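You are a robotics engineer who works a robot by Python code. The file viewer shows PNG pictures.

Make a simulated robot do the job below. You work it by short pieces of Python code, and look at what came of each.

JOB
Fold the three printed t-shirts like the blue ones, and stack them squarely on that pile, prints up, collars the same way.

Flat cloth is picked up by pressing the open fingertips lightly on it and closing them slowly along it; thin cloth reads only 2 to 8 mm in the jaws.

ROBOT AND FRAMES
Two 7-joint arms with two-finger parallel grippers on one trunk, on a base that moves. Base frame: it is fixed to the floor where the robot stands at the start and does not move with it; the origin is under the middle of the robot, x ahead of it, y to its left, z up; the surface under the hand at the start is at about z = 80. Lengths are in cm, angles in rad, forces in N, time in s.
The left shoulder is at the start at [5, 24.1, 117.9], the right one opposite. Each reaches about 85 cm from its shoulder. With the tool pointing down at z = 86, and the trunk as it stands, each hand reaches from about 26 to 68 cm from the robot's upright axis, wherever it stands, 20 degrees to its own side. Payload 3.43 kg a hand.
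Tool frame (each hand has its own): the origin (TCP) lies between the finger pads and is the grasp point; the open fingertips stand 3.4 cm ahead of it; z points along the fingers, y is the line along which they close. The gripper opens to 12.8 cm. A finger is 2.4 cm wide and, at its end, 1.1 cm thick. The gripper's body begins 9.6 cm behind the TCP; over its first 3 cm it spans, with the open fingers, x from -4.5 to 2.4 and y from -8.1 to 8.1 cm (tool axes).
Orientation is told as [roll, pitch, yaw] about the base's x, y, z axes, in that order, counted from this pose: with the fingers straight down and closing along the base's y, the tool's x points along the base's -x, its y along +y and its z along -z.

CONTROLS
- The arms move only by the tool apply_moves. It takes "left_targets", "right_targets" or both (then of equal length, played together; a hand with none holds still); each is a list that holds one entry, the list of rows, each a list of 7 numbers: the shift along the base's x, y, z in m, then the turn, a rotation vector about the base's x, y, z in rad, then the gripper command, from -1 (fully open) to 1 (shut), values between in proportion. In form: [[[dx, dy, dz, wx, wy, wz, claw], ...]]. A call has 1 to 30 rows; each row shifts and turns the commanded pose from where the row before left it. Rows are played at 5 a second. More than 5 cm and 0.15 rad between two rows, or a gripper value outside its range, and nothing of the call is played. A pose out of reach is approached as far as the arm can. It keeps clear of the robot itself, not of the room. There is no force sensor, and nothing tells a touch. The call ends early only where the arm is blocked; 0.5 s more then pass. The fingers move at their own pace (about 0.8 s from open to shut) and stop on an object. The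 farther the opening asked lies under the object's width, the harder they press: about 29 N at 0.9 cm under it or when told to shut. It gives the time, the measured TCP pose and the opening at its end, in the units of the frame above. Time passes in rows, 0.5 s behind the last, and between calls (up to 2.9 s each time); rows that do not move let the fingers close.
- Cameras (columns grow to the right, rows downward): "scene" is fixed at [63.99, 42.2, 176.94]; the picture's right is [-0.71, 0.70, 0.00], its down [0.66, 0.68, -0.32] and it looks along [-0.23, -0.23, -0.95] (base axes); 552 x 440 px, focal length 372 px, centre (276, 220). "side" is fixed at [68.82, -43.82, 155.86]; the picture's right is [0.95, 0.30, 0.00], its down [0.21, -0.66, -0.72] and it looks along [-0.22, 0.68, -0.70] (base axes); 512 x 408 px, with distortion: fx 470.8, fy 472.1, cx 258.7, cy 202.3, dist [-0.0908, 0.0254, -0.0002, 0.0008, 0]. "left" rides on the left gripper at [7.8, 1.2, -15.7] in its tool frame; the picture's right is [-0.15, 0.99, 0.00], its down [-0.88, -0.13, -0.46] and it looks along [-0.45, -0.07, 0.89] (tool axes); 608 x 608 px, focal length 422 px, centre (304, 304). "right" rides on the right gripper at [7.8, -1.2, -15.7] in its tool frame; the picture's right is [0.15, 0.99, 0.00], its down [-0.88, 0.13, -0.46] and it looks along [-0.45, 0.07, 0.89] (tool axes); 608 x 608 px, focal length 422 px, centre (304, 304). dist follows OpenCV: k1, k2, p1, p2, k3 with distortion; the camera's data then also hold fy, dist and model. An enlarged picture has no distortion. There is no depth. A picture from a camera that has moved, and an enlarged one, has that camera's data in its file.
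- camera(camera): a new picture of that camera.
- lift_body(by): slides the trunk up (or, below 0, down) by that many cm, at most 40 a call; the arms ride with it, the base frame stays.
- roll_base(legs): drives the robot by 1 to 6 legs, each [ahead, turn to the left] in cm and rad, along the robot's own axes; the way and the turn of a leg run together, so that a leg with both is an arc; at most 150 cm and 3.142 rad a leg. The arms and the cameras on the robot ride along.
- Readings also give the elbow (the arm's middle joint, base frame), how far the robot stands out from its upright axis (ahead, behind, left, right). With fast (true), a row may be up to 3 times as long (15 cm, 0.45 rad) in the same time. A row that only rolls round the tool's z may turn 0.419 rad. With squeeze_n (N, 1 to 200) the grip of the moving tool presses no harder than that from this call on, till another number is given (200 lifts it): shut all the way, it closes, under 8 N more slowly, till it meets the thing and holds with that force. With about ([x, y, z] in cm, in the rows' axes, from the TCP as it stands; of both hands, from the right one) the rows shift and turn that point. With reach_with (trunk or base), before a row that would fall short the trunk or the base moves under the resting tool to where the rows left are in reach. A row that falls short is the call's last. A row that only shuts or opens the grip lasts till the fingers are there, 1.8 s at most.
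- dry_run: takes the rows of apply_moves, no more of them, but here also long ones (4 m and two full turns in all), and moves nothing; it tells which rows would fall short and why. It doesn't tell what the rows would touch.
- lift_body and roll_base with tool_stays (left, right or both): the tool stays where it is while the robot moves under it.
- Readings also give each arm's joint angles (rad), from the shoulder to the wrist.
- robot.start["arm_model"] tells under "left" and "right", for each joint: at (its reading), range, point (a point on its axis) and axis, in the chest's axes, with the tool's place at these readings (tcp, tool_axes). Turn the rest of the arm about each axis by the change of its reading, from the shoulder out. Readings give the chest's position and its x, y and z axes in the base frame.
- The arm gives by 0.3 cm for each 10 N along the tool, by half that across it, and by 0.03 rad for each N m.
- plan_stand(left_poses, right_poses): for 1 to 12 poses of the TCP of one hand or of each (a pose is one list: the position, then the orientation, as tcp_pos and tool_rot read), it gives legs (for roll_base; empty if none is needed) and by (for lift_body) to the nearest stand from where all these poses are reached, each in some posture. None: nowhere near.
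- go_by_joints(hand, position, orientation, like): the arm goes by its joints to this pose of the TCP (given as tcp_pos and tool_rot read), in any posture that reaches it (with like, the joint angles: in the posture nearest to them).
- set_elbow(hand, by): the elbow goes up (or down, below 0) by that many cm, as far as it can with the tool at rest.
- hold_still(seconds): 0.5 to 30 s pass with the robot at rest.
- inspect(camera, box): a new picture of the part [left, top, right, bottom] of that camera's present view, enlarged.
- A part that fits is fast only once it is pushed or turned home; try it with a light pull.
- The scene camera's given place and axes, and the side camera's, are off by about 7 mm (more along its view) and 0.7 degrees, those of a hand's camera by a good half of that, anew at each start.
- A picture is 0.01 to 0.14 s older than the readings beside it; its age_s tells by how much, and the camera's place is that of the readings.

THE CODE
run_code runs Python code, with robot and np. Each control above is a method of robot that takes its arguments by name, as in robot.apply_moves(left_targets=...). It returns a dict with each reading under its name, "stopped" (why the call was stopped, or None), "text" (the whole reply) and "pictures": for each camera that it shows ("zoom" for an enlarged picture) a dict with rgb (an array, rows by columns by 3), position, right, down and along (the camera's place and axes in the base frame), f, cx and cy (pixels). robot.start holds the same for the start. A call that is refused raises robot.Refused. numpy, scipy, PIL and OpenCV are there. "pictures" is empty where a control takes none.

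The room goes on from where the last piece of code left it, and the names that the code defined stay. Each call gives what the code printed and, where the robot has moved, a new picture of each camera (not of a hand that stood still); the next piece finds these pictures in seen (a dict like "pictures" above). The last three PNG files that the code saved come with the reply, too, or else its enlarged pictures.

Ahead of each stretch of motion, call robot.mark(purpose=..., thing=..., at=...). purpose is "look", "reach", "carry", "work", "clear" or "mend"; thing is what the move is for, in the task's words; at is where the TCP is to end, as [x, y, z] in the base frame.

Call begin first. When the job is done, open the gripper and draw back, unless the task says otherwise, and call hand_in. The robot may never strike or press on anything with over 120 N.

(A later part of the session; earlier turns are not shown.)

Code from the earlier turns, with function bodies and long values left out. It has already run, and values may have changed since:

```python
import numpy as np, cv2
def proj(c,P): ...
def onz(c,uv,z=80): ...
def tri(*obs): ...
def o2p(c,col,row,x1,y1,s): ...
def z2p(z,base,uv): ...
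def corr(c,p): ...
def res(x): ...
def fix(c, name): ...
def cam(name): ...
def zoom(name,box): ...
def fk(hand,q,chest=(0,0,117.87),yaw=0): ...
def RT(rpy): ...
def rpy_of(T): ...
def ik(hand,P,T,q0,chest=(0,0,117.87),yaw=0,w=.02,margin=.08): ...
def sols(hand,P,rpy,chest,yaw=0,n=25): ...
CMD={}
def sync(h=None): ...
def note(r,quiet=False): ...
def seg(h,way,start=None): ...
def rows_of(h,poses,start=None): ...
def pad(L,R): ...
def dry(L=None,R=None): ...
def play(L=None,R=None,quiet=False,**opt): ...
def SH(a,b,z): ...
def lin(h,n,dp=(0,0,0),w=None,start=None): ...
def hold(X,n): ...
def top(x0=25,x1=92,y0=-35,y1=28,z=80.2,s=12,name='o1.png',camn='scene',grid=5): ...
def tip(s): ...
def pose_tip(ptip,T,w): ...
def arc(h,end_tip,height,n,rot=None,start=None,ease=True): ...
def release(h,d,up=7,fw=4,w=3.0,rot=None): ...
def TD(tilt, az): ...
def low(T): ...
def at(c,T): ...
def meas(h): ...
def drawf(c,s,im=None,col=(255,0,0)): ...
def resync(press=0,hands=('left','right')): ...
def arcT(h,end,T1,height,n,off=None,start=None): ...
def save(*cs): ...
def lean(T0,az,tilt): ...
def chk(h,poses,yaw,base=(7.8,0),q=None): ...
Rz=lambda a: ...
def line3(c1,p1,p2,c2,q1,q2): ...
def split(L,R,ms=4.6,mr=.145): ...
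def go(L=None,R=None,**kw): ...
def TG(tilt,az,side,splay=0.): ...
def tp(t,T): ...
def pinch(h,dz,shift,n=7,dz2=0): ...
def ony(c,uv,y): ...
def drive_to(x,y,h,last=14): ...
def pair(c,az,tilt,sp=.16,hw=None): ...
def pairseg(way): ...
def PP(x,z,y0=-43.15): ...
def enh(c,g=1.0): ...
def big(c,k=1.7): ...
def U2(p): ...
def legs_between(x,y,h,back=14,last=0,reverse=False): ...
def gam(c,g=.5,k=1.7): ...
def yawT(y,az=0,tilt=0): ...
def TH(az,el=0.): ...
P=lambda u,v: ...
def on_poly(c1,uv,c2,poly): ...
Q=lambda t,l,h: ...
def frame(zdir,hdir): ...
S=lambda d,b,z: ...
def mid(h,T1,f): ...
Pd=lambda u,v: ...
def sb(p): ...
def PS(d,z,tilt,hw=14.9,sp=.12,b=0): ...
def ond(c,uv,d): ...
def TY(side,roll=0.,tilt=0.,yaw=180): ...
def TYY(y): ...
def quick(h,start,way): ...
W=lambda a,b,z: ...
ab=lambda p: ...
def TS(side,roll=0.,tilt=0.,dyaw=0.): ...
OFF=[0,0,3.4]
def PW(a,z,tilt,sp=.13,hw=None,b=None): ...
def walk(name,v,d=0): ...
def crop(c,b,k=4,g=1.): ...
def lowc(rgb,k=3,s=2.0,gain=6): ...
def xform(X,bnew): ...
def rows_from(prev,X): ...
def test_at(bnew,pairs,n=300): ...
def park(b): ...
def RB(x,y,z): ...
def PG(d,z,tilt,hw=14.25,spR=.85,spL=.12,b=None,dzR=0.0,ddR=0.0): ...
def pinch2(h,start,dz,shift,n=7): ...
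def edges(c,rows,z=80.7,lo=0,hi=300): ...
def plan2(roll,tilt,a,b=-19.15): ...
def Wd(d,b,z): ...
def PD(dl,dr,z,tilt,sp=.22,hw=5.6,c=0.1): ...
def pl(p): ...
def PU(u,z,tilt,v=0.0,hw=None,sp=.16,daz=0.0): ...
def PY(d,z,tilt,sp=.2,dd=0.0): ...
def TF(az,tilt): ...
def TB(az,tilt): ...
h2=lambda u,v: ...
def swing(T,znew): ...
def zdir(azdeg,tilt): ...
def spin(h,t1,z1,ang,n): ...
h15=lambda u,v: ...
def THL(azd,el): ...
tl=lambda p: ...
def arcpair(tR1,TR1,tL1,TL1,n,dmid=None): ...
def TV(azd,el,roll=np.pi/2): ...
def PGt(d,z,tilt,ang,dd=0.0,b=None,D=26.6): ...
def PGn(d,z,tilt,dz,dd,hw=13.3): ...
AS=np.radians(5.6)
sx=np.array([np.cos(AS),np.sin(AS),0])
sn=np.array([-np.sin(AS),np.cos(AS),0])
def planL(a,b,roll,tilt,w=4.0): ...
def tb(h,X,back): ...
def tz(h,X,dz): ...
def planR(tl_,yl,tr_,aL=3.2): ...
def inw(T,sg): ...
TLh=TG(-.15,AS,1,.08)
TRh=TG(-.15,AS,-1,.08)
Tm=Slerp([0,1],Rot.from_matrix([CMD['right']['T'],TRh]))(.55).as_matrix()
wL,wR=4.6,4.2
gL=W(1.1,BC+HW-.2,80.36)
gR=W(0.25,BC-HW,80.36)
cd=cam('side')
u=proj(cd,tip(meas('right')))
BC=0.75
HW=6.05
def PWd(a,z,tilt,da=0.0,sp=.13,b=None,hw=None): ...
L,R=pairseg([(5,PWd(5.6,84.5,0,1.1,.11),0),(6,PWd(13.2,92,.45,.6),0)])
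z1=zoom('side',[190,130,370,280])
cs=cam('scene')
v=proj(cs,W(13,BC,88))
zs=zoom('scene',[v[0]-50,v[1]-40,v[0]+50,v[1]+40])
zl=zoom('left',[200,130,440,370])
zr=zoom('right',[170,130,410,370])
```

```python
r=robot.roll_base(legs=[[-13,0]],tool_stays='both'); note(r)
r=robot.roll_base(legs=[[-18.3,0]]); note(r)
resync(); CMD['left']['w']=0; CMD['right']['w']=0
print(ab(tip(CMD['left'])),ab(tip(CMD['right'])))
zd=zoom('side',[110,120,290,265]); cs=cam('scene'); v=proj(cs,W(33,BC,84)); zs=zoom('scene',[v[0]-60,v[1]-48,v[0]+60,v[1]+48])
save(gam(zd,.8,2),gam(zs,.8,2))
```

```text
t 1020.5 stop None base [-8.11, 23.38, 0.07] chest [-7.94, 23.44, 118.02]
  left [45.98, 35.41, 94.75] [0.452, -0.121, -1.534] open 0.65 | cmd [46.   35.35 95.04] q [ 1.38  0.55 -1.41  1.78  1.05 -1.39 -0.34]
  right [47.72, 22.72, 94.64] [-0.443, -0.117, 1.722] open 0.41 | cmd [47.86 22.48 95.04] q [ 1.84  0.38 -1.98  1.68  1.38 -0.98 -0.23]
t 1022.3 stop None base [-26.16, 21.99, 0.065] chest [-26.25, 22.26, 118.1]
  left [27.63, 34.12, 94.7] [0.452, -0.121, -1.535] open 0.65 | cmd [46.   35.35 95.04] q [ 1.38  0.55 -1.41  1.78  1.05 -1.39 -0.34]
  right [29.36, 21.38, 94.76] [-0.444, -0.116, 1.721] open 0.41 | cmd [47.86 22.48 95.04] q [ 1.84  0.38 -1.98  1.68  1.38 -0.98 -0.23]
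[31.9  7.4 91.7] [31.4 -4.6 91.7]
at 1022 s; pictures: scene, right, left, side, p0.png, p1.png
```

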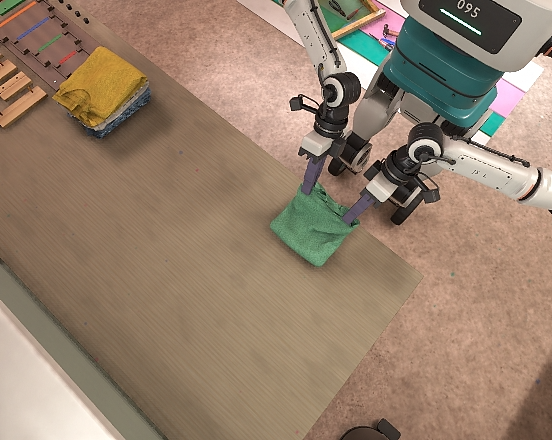

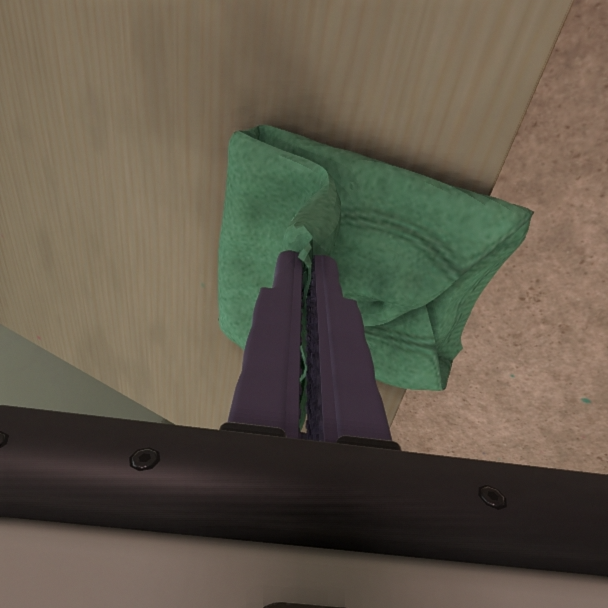

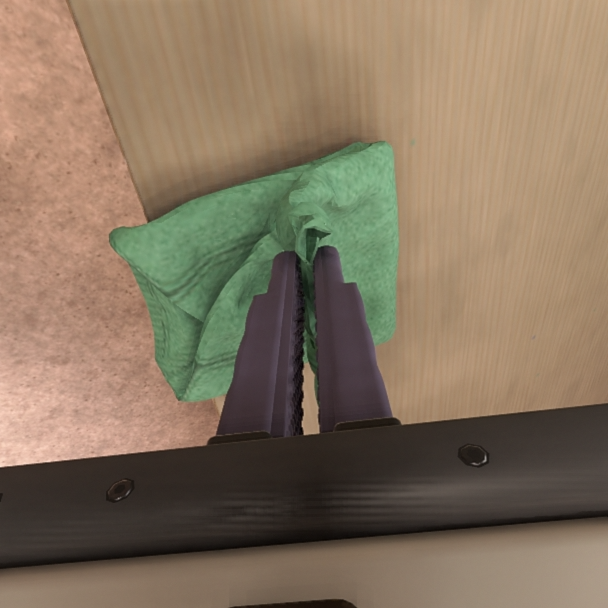

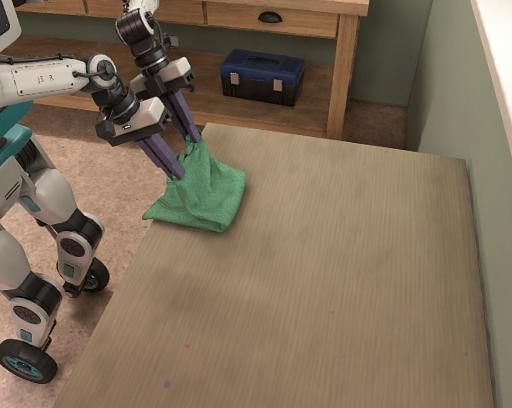

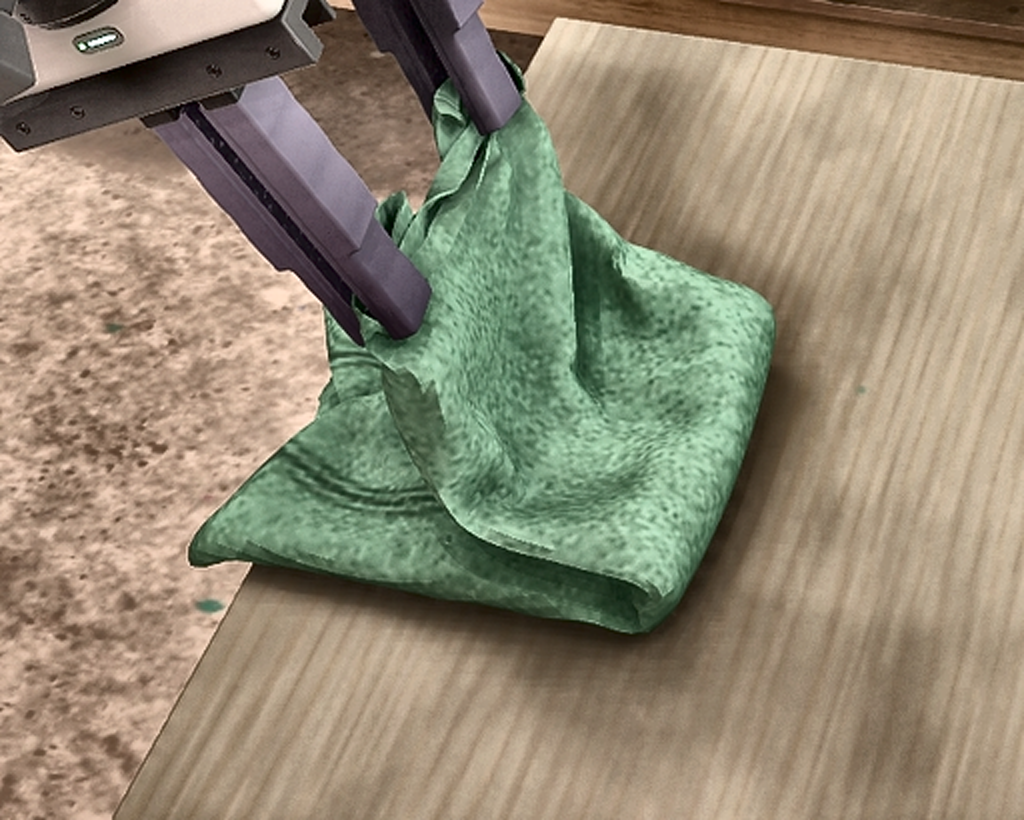

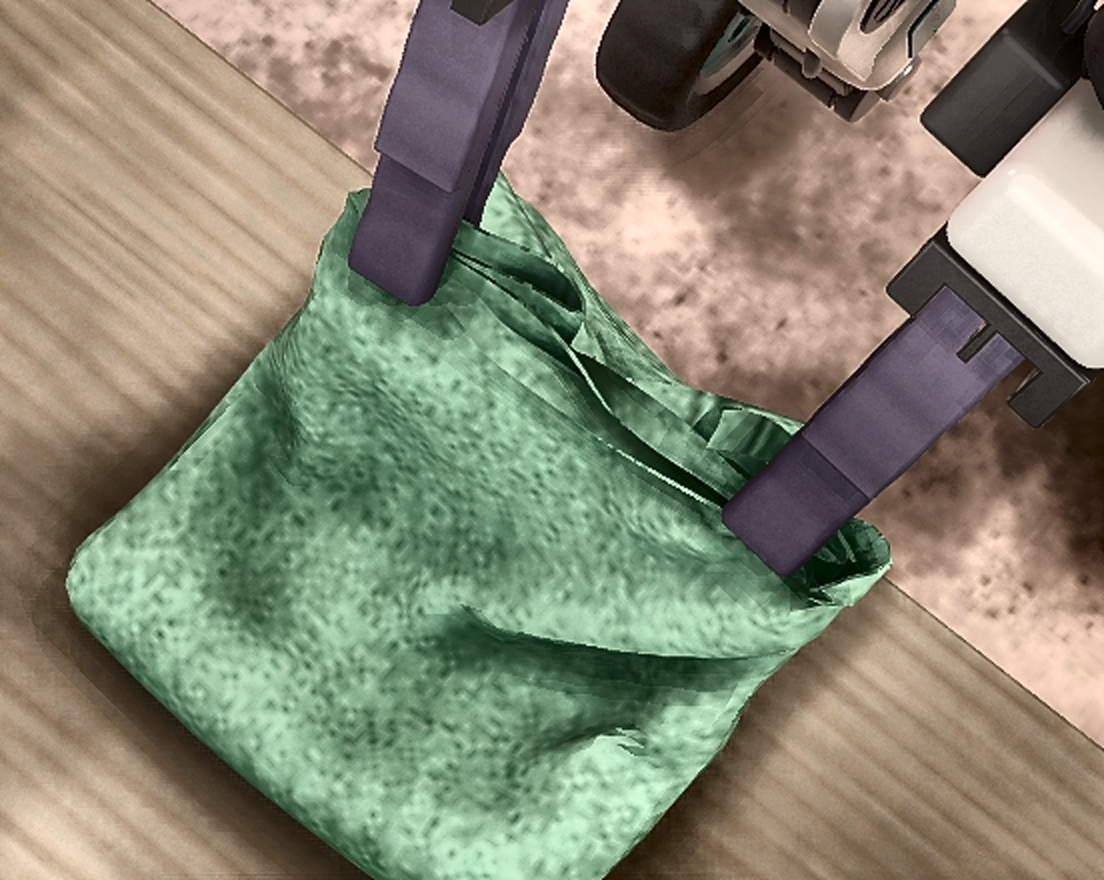

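```python
cl=cam('left'); cr=cam('right')
for nm,a,b in [('L collar corner',(110,238),(444,390)),('R collar corner',(181,400),(533,211)),('collar mid',(155,345),(470,315)),('R fold',(393,340),(232,137)),('L fold',(390,145),(220,325))]:
    p,e=tri((cl,a),(cr,b)); print(nm,ab(p),sb(p),e)
p,e=tri((cr,(533,211)),(zd,h2(190,560))); print(ab(p),sb(p),e)
print('left edge',[ab(onz(cl,uv,80.6)) for uv in [(148,222),(200,198),(280,172),(350,146)]],'right edge',[ab(onz(cr,uv,80.6)) for uv in [(490,197),(400,168),(330,147),(265,126)]])
print('fold',[ab(onz(cl,uv,81.5)) for uv in [(394,155),(398,230),(396,330)]],[ab(onz(cr,uv,81.5)) for uv in [(229,145),(220,230),(218,320)]])
```

```text
L collar corner [40.   7.9 79.9] [-2.5 31.8 79.9] [0.18, 0.18]
R collar corner [40.3 -7.3 79.5] [-2.4 16.6 79.5] [0.2, 0.2]
collar mid [39.8 -0.  81.1] [-2.1 23.9 81.1] [0.23, 0.23]
R fold [21.3 -7.6 83.3] [16.6 16.7 83.3] [0.02, 0.02]
L fold [20.3  9.2 82.4] [17.1 33.6 82.4] [0.04, 0.04]
[40.5 -7.4 79.6] [-2.6 16.5 79.6] [0.06, 0.06]
left edge [array([37.4,  8.4, 80.6]), array([33.8,  8.9, 80.6]), array([28.1,  9. , 80.6]), array([22.5,  9.3, 80.6])] right edge [array([37.8, -7.7, 80.6]), array([32.1, -7.9, 80.6]), array([27.2, -8. , 80.6]), array([22.1, -8.2, 80.6])]
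fold [array([19.3,  8.1, 81.5]), array([19.1,  1.9, 81.5]), array([19.6, -8.5, 81.5])] [array([19.8, -6.5, 81.5]), array([19.3,  0.4, 81.5]), array([19.5,  9.5, 81.5])]
at 1022 s; pictures: none, as the robot has not moved
```

```python
BC=0.45
e=PWd(37.3,83.7,1.35,0.2,.22,hw=5.95)
L=arcT('left',e[0][0]+3.4*e[0][1][:,2],e[0][1],1.0,13,OFF); R=arcT('right',e[1][0]+3.4*e[1][1][:,2],e[1][1],1.0,13,OFF)
robot.mark(purpose='work',thing='green t-shirt, fold hem to collar',at=[float(v) for v in e[1][0]])
if dry(*split(L,R)):
    r=go(L,R)
    zd=zoom('side',[110,130,270,260]); v=proj(cs,W(31,BC,83)); zs=zoom('scene',[v[0]-62,v[1]-50,v[0]+62,v[1]+50])
    save(gam(zd,.8,2),gam(zs,.8,2))
```

```text
left n 13 max step 1.26 0.07
right n 13 max step 1.28 0.07
every row is in reach
left n 13 max step 1.26 0.07
right n 13 max step 1.28 0.07
every row is in reach
t 1025.4 stop None base [-26.45, 22.62, 0.066] chest [-26.25, 22.27, 118.16]
  left [20.47, 32.78, 84.49] [1.354, -0.05, -1.691] open 0.38 | cmd [20.46 32.74 84.43] q [ 0.86  0.6  -1.87  1.98 -0.7  -1.37  0.34]
  right [21.9, 19.44, 84.39] [-1.356, -0.052, 1.884] open 0.42 | cmd [21.96 19.44 84.43] q [ 1.16  0.47 -2.2   1.96 -0.57 -1.46  0.57]
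at 1026 s; pictures: scene, right, left, side, p0.png, p1.png
```

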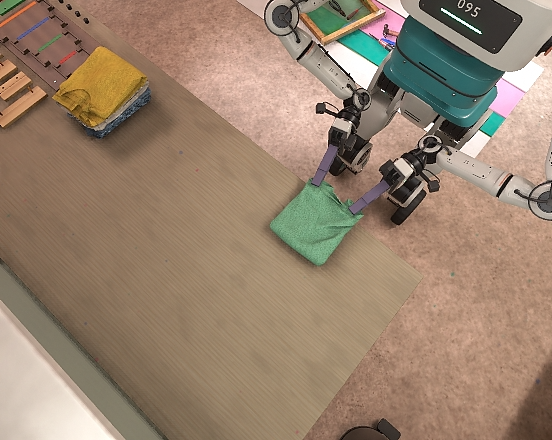

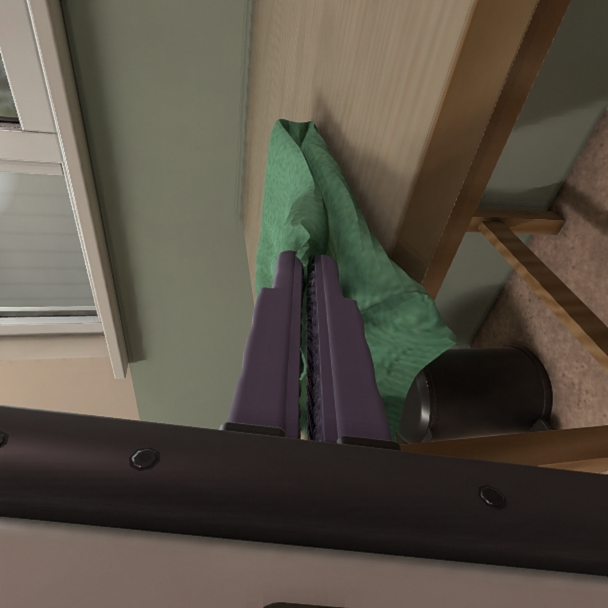

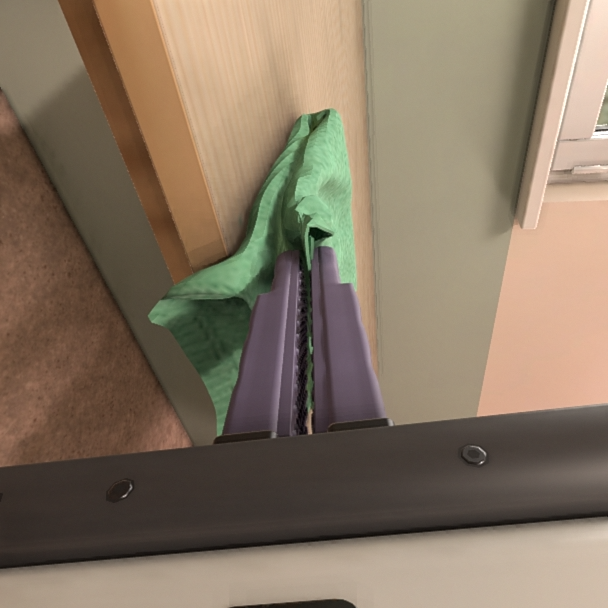

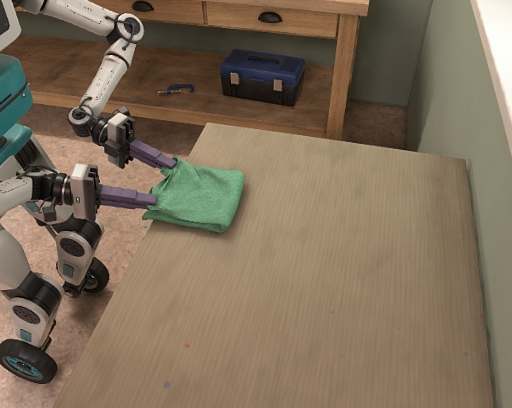

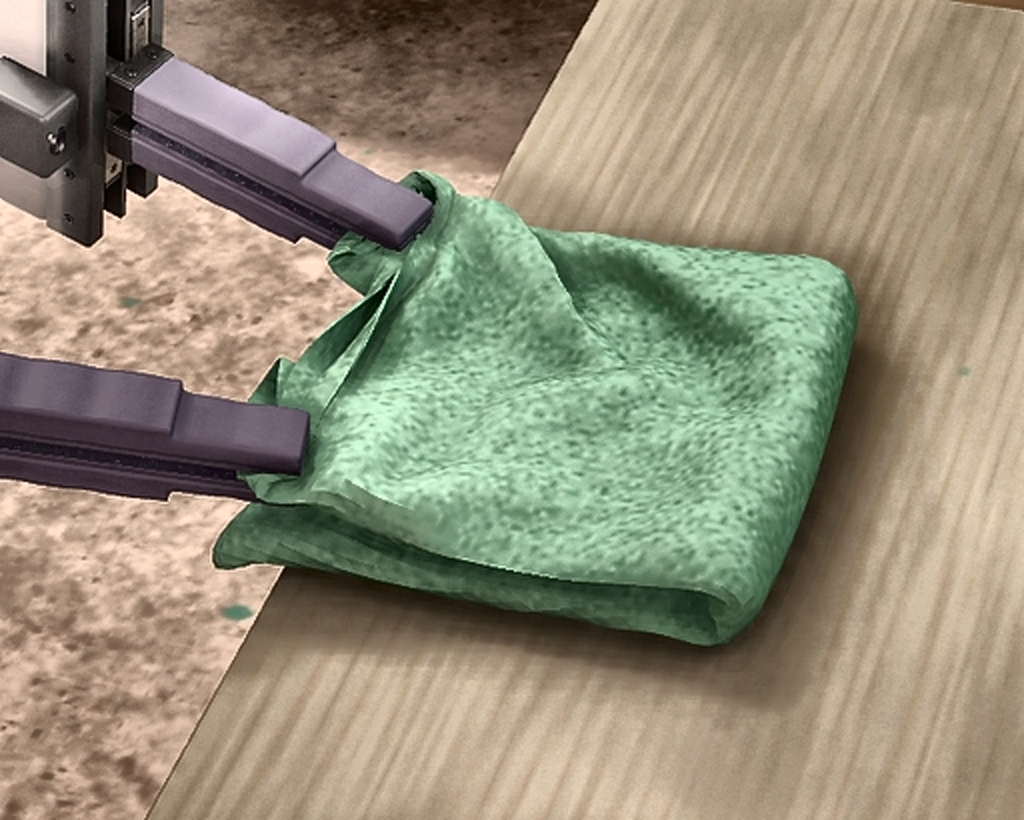

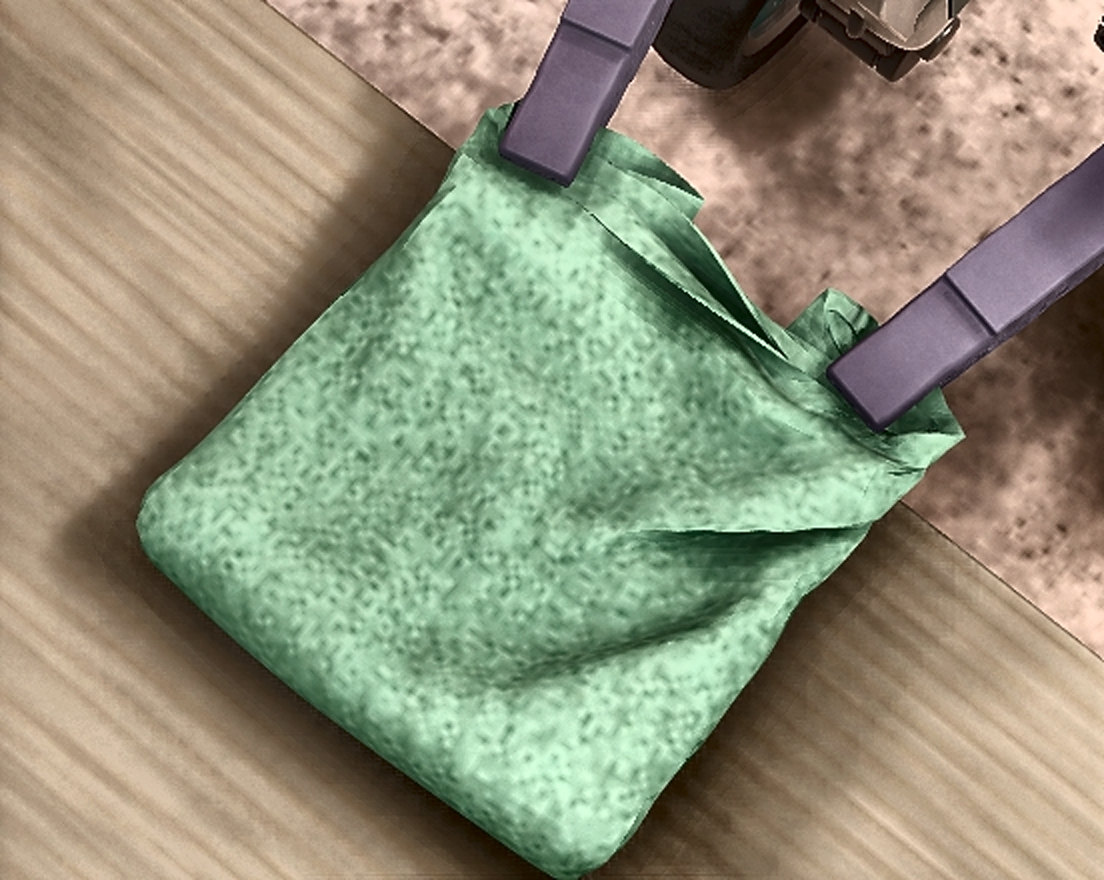

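```python
L,R=pairseg([(3,PWd(38.5,83.3,1.4,.5,.22,hw=5.95),0)])
r=go(L,R)
robot.mark(purpose='clear',thing='green t-shirt, hem',at=[float(v) for v in W(48,BC,81)])
HW=5.9
L,R=pairseg([(3,PWd(38.6,83.0,1.42,.5,.22),1.9),(2,PWd(39,82.8,1.42,.5,.22),1.9),(5,PWd(44.8,82.4,1.48,0,.22),2.2),(5,PWd(45.3,79.9,1.55,0,.22,hw=5.7),8.8)])
if dry(*split(L,R)):
    r=go(L,R)
    zl=zoom('left',[130,80,450,440]); zr=zoom('right',[160,80,480,440])
    zd=zoom('side',[110,130,270,260]); zs=zoom('scene',[v[0]-62,v[1]-50,v[0]+62,v[1]+50])
    save(gam(zd,.8,2),gam(zs,.8,2),np.hstack([gam(zl,.8,1.15),gam(zr,.7,1.15)]))
```

```text
left n 3 max step 0.5 0.017
right n 3 max step 0.41 0.017
every row is in reach
t 1027.2 stop None base [-26.45, 22.62, 0.064] chest [-26.31, 22.29, 118.18]
  left [19.1, 32.6, 84.07] [1.401, -0.036, -1.69] open 0.37 | cmd [19.08 32.61 83.86] q [ 0.82  0.59 -1.89  1.96 -0.79 -1.41  0.35]
  right [20.84, 19.27, 83.87] [-1.399, -0.041, 1.885] open 0.42 | cmd [20.89 19.34 83.86] q [ 1.07  0.48 -2.17  1.93 -0.67 -1.48  0.54]
left n 15 max step 1.53 0.014
right n 15 max step 1.68 0.014
every row is in reach
left n 15 max step 1.53 0.014
right n 15 max step 1.68 0.014
every row is in reach
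t 1030.5 stop None base [-26.45, 22.62, 0.064] chest [-26.21, 22.22, 118.17]
  left [12.74, 31.68, 80.03] [1.548, -0.003, -1.696] open 8.76 | cmd [12.54 31.71 79.97] q [ 0.65  0.5  -2.01  1.79 -1.1  -1.59  0.45]
  right [13.82, 18.77, 80.0] [-1.549, -0.008, 1.888] open 8.76 | cmd [13.8  18.89 79.97] q [ 0.76  0.46 -2.15  1.79 -1.04 -1.61  0.52]
at 1031 s; pictures: scene, right, left, side, p0.png, p1.png, p2.png
```

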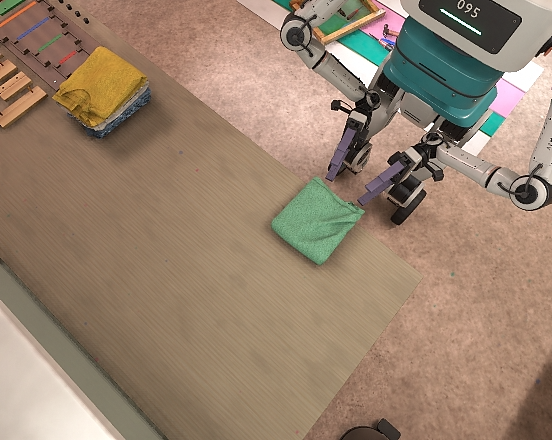

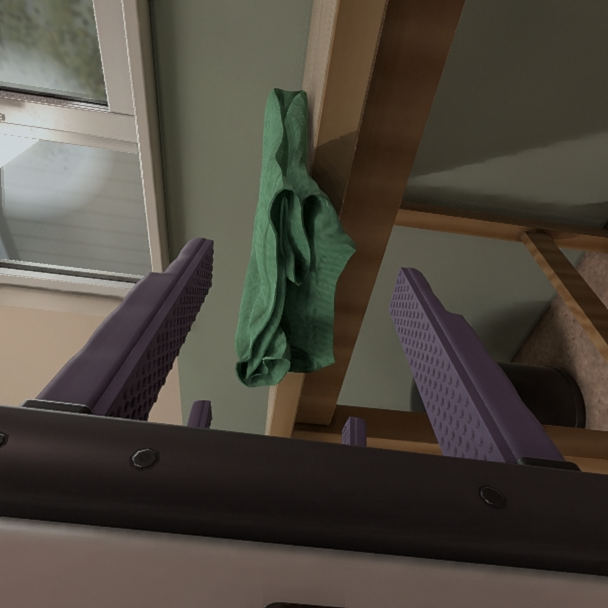

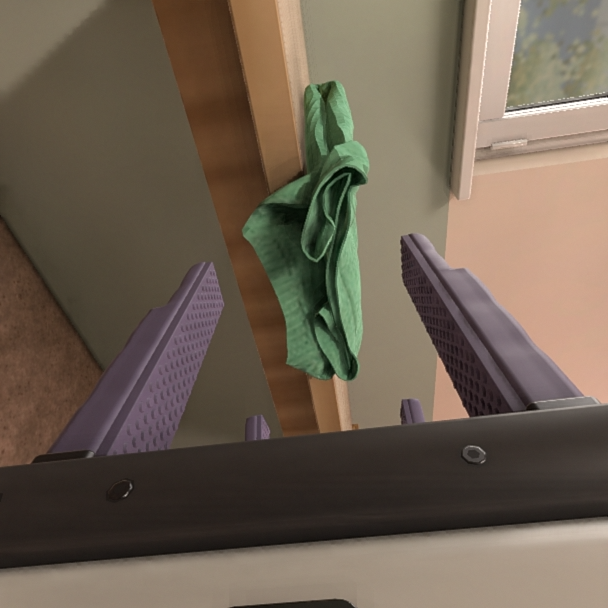

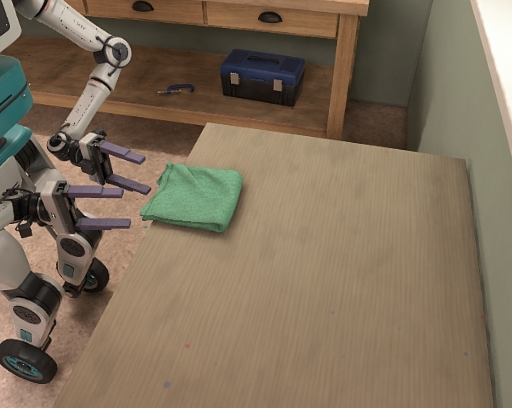

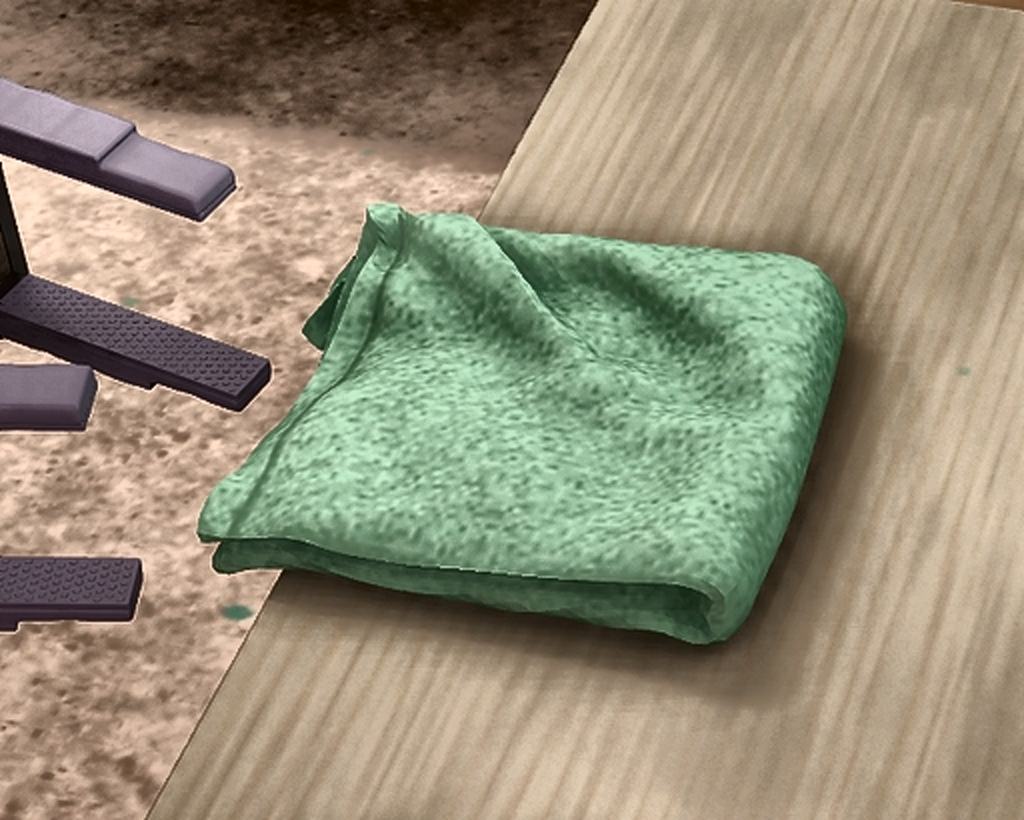

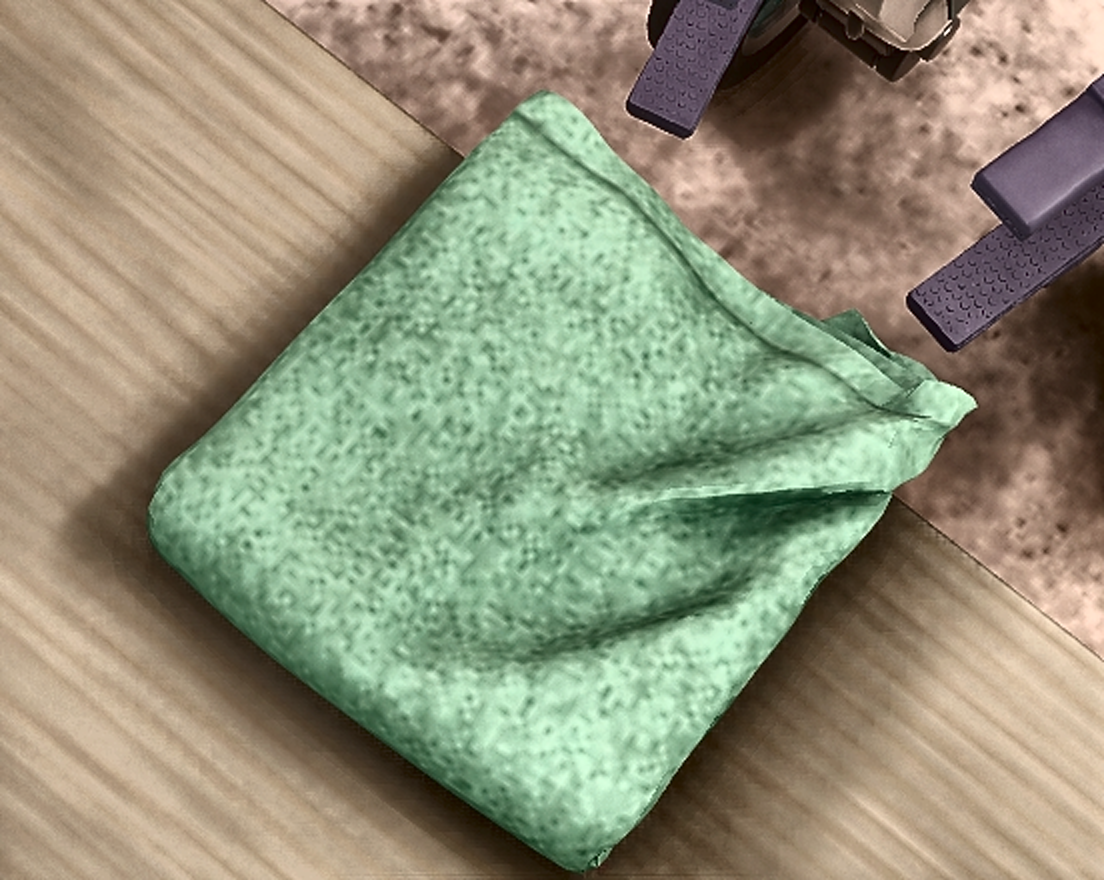

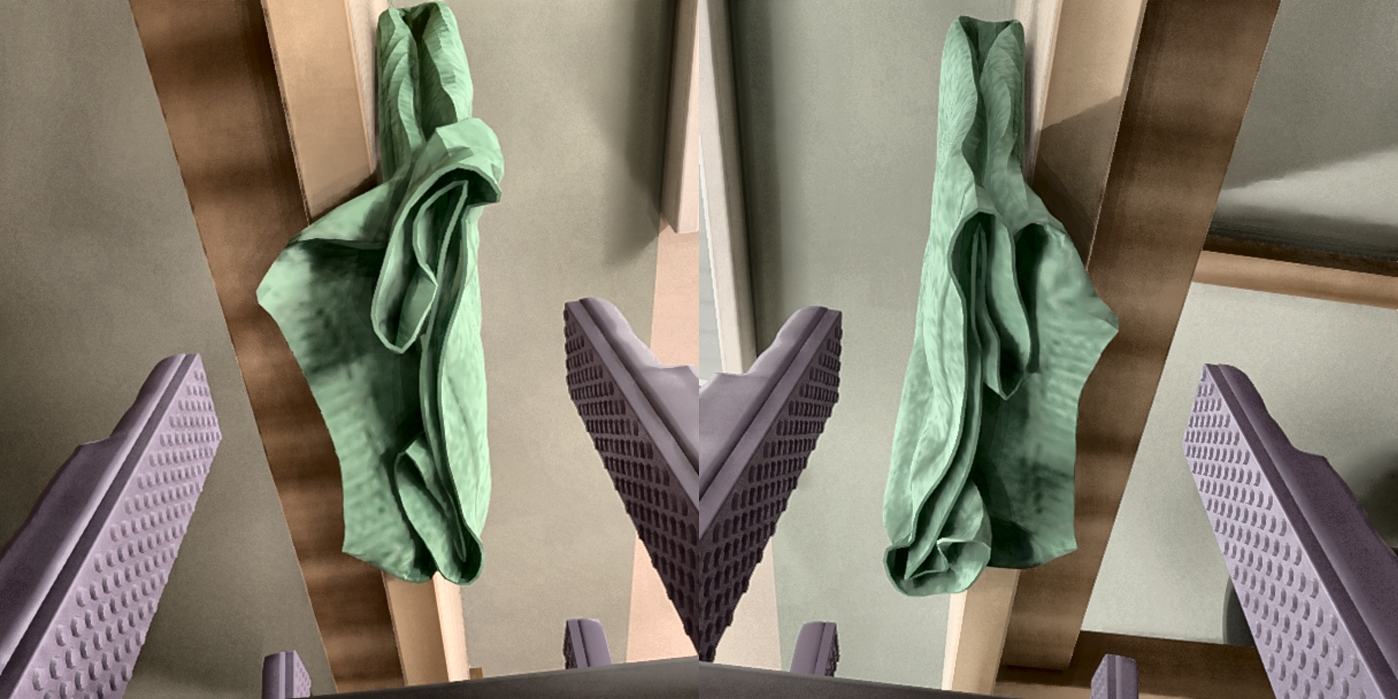

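```python
q=lambda u,v:(u/1.15,v/1.15); q2=lambda u,v:((u-699)/1.15,v/1.15)
for nm,a_,b_ in [('L neck point',(258,297),(1075,550)),('R neck point',(344,550),(1118,322)),('L hem top',(500,195),(890,555)),('R hem corner',(465,583),(980,213)),('L flap tip',(398,350),(940,485)),('R flap tip',(412,442),(1003,398))]:
    p,e=tri((zl,q(*a_)),(zr,q2(*b_))); print(nm,ab(p),sb(p),e)
for nm,a_,b_ in [('R hem corner',(200,535),(540,92)),('L hem corner',(372,207),(975,402))]:
    p,e=tri((zd,h2(*a_)),(zs,h2(*b_))); print(nm,ab(p),sb(p),e)
print('fold',[ab(onz(zs,h2(*uv),81.5)) for uv in [(155,550),(350,710),(570,870)]])
print('edges',[ab(onz(zs,h2(*uv),82)) for uv in [(165,475),(300,330),(460,165)]],[ab(onz(zs,h2(*uv),81.5)) for uv in [(610,862),(750,670),(890,505)]])
```

```text
L neck point [39.9  6.  76.1] [-2.4 29.9 76.1] [0.11, 0.11]
R neck point [40.6 -4.7 76.9] [-2.8 19.2 76.9] [0.11, 0.11]
L hem top [39.5  8.  83.3] [-2.  31.9 83.3] [0.22, 0.22]
R hem corner [40.5 -7.4 81.3] [-2.6 16.5 81.3] [0.04, 0.04]
L flap tip [39.9  3.5 80.8] [-2.3 27.4 80.8] [0.68, 0.68]
R flap tip [39.6 -0.6 79.9] [-1.9 23.3 79.9] [0.18, 0.18]
R hem corner [40.7 -7.7 81.2] [-2.9 16.2 81.2] [0.04, 0.04]
L hem corner [40.5  9.3 82.6] [-3.  33.2 82.6] [0.11, 0.11]
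fold [array([20.8, -7. , 81.5]), array([20.8,  0.7, 81.5]), array([21.2,  8.7, 81.5])]
edges [array([22.7, -8.3, 82. ]), array([29.1, -8.2, 82. ]), array([36.7, -7.9, 82. ])] [array([22.2,  9.5, 81.5]), array([29.6,  9.1, 81.5]), array([36.6,  9.2, 81.5])]
at 1031 s; pictures: none, as the robot has not moved
```

```python
cG=0.6; hG=6.2
robot.mark(purpose='reach',thing='green t-shirt, collar end',at=[float(v) for v in PD(-.8,-.8,80.6,1.55,hw=hG,c=cG)[0][0]])
L,R=pairseg([(5,PD(-.75,-.75,79.5,1.55,hw=hG,c=cG),9.4),(8,PD(-1.05,-1.05,80.75,1.55,hw=hG,c=cG),0),(2,PD(-1.05,-1.05,80.75,1.55,hw=hG,c=cG),0)])
if dry(*split(L,R)):
    r=go(L,R)
    print(sb(tip(meas('left'))),sb(tip(meas('right'))))
    zl=zoom('left',[200,150,420,400]); zr=zoom('right',[200,150,420,400]); zd=zoom('side',[110,130,270,260]); zs=zoom('scene',[v[0]-52,v[1]-55,v[0]+72,v[1]+45])
    save(gam(zd,.8,2),gam(zs,.8,2),np.hstack([gam(zl,.8,1.15),gam(zr,.7,1.15)]))
```

```text
left n 15 max step 2.01 0.0
right n 15 max step 1.92 0.0
every row is in reach
left n 15 max step 2.01 0.0
right n 15 max step 1.92 0.0
every row is in reach
t 1043.8 stop None base [-26.45, 22.62, 0.064] chest [-26.22, 22.22, 118.13]
  left [19.28, 33.09, 80.93] [1.548, -0.003, -1.696] open 0.85 | cmd [19.2  33.02 80.82] q [ 0.76  0.52 -1.96  1.74 -1.   -1.46  0.51]
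  right [20.22, 19.04, 80.64] [-1.545, -0.006, 1.888] open 0.71 | cmd [20.25 19.17 80.82] q [ 0.84  0.48 -2.06  1.73 -0.96 -1.46  0.56]
[-0.9 30.8 80.9] [-1.1 18.2 80.6]
at 1044 s; pictures: scene, right, left, side, p0.png, p1.png, p2.png
```

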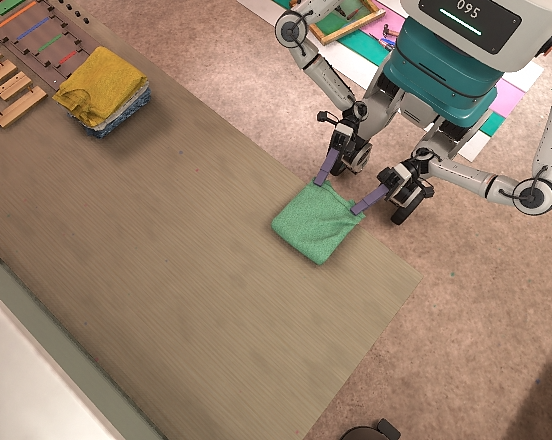

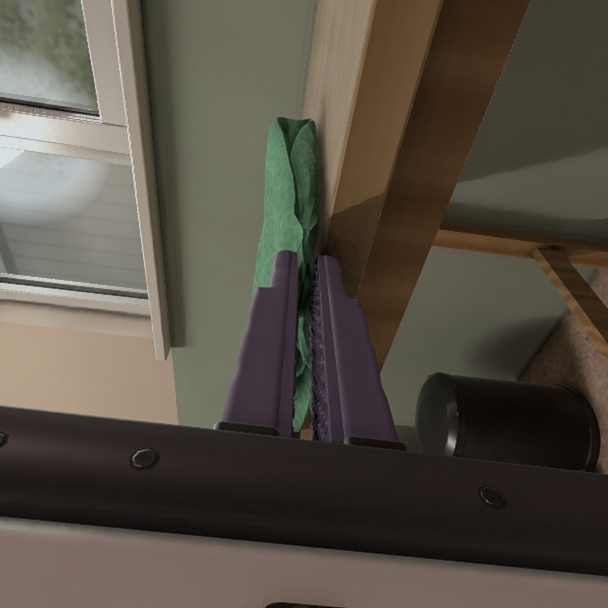

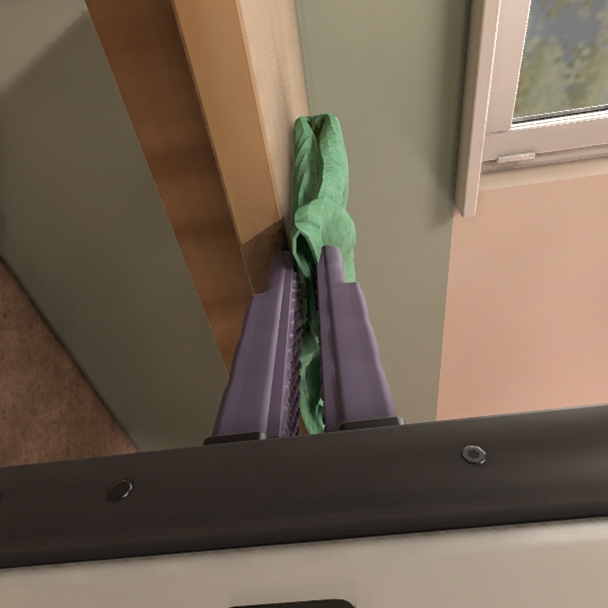

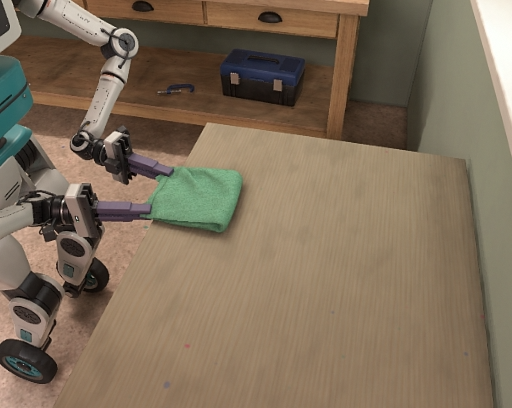

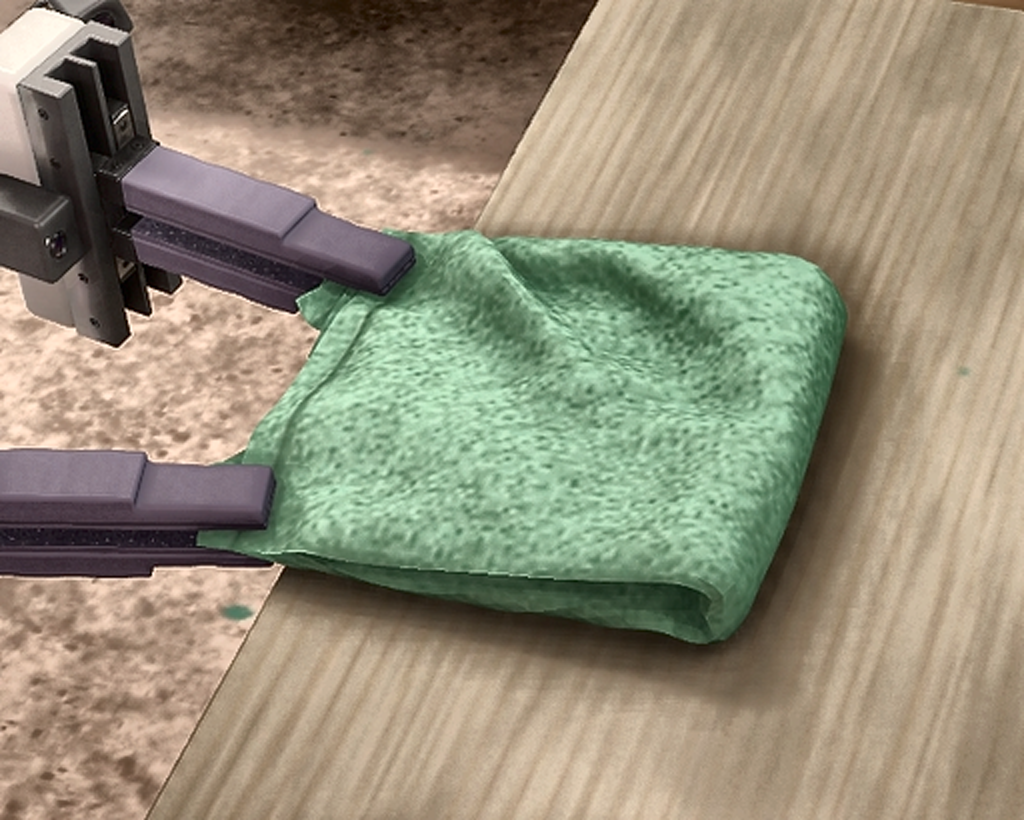

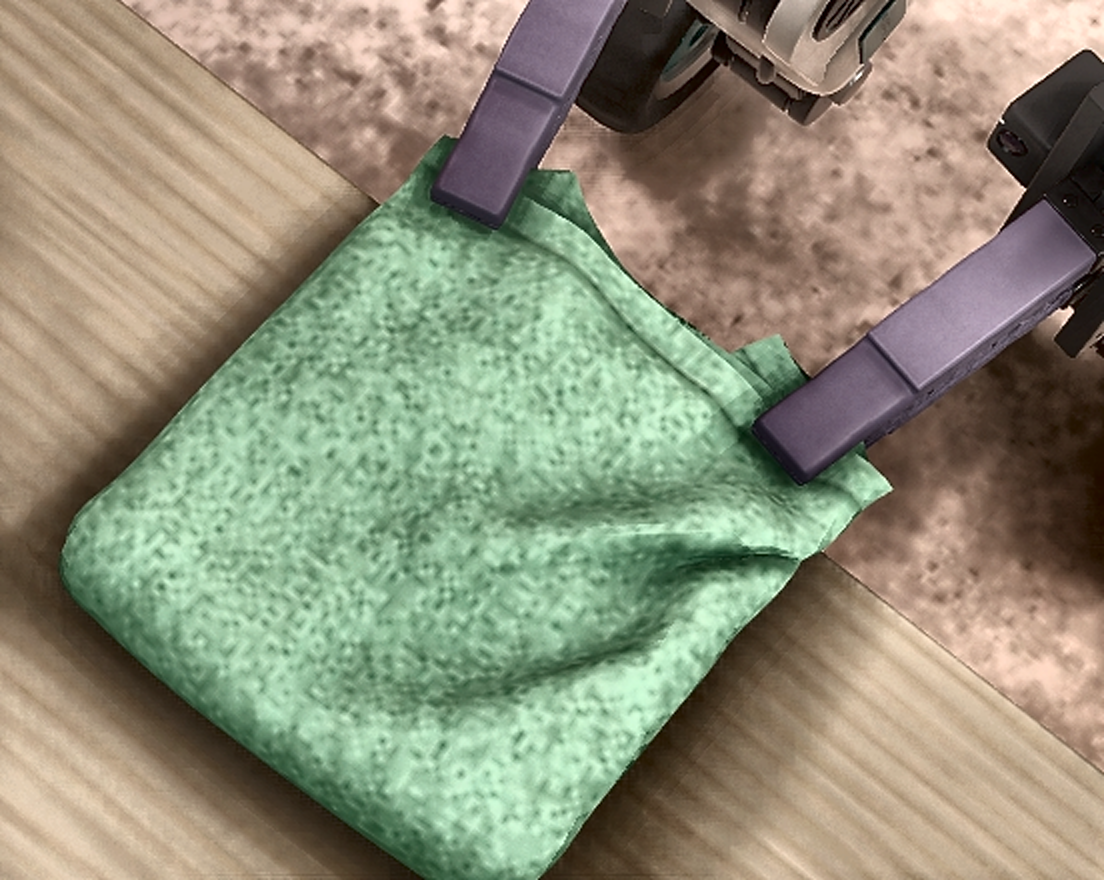

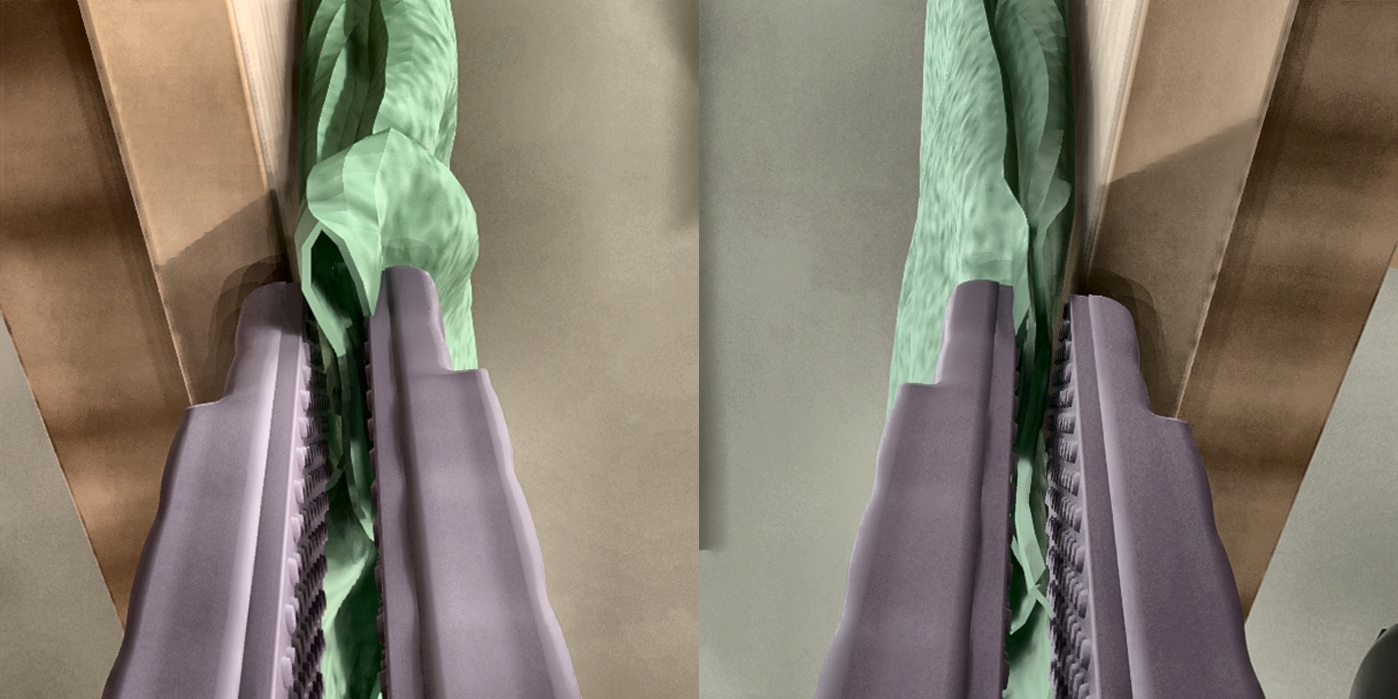

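```python
robot.mark(purpose='work',thing='green t-shirt, slide out to grip',at=[float(v) for v in PD(-3.1,-3.1,80.8,1.55,hw=hG,c=cG)[0][0]])
P_=lambda dl,dr,z,hw=hG:PD(dl,dr,z,1.55,hw=hw,c=cG)
L,R=pairseg([(4,P_(-3.1,-3.05,80.85),0),(3,P_(-3.1,-3.05,81.1),4.2),(1,P_(-3.1,-3.05,81.1),4.2),(4,P_(-.95,-1.05,81.1,6.0),4.2)])
if dry(*split(L,R)):
    r=go(L,R)
    zl=zoom('left',[200,150,420,400]); zr=zoom('right',[200,150,420,400]); zd=zoom('side',[110,130,270,260]); zs=zoom('scene',[v[0]-52,v[1]-55,v[0]+72,v[1]+45])
    save(gam(zd,.8,2),gam(zs,.8,2),np.hstack([gam(zl,.8,1.15),gam(zr,.7,1.15)]))
```

```text
left n 12 max step 0.88 0.0
right n 12 max step 0.82 0.0
every row is in reach
left n 12 max step 0.88 0.0
right n 12 max step 0.82 0.0
every row is in reach
t 1051.7 stop None base [-26.45, 22.62, 0.064] chest [-26.23, 22.23, 118.17]
  left [19.44, 32.85, 81.27] [1.548, -0.003, -1.698] open 4.21 | cmd [19.32 32.83 81.17] q [ 0.77  0.52 -1.96  1.74 -1.   -1.45  0.5 ]
  right [20.25, 19.33, 81.15] [-1.548, 0.0, 1.889] open 4.2 | cmd [20.23 19.37 81.17] q [ 0.85  0.47 -2.06  1.73 -0.96 -1.46  0.55]
at 1052 s; pictures: scene, right, left, side, p0.png, p1.png, p2.png
```

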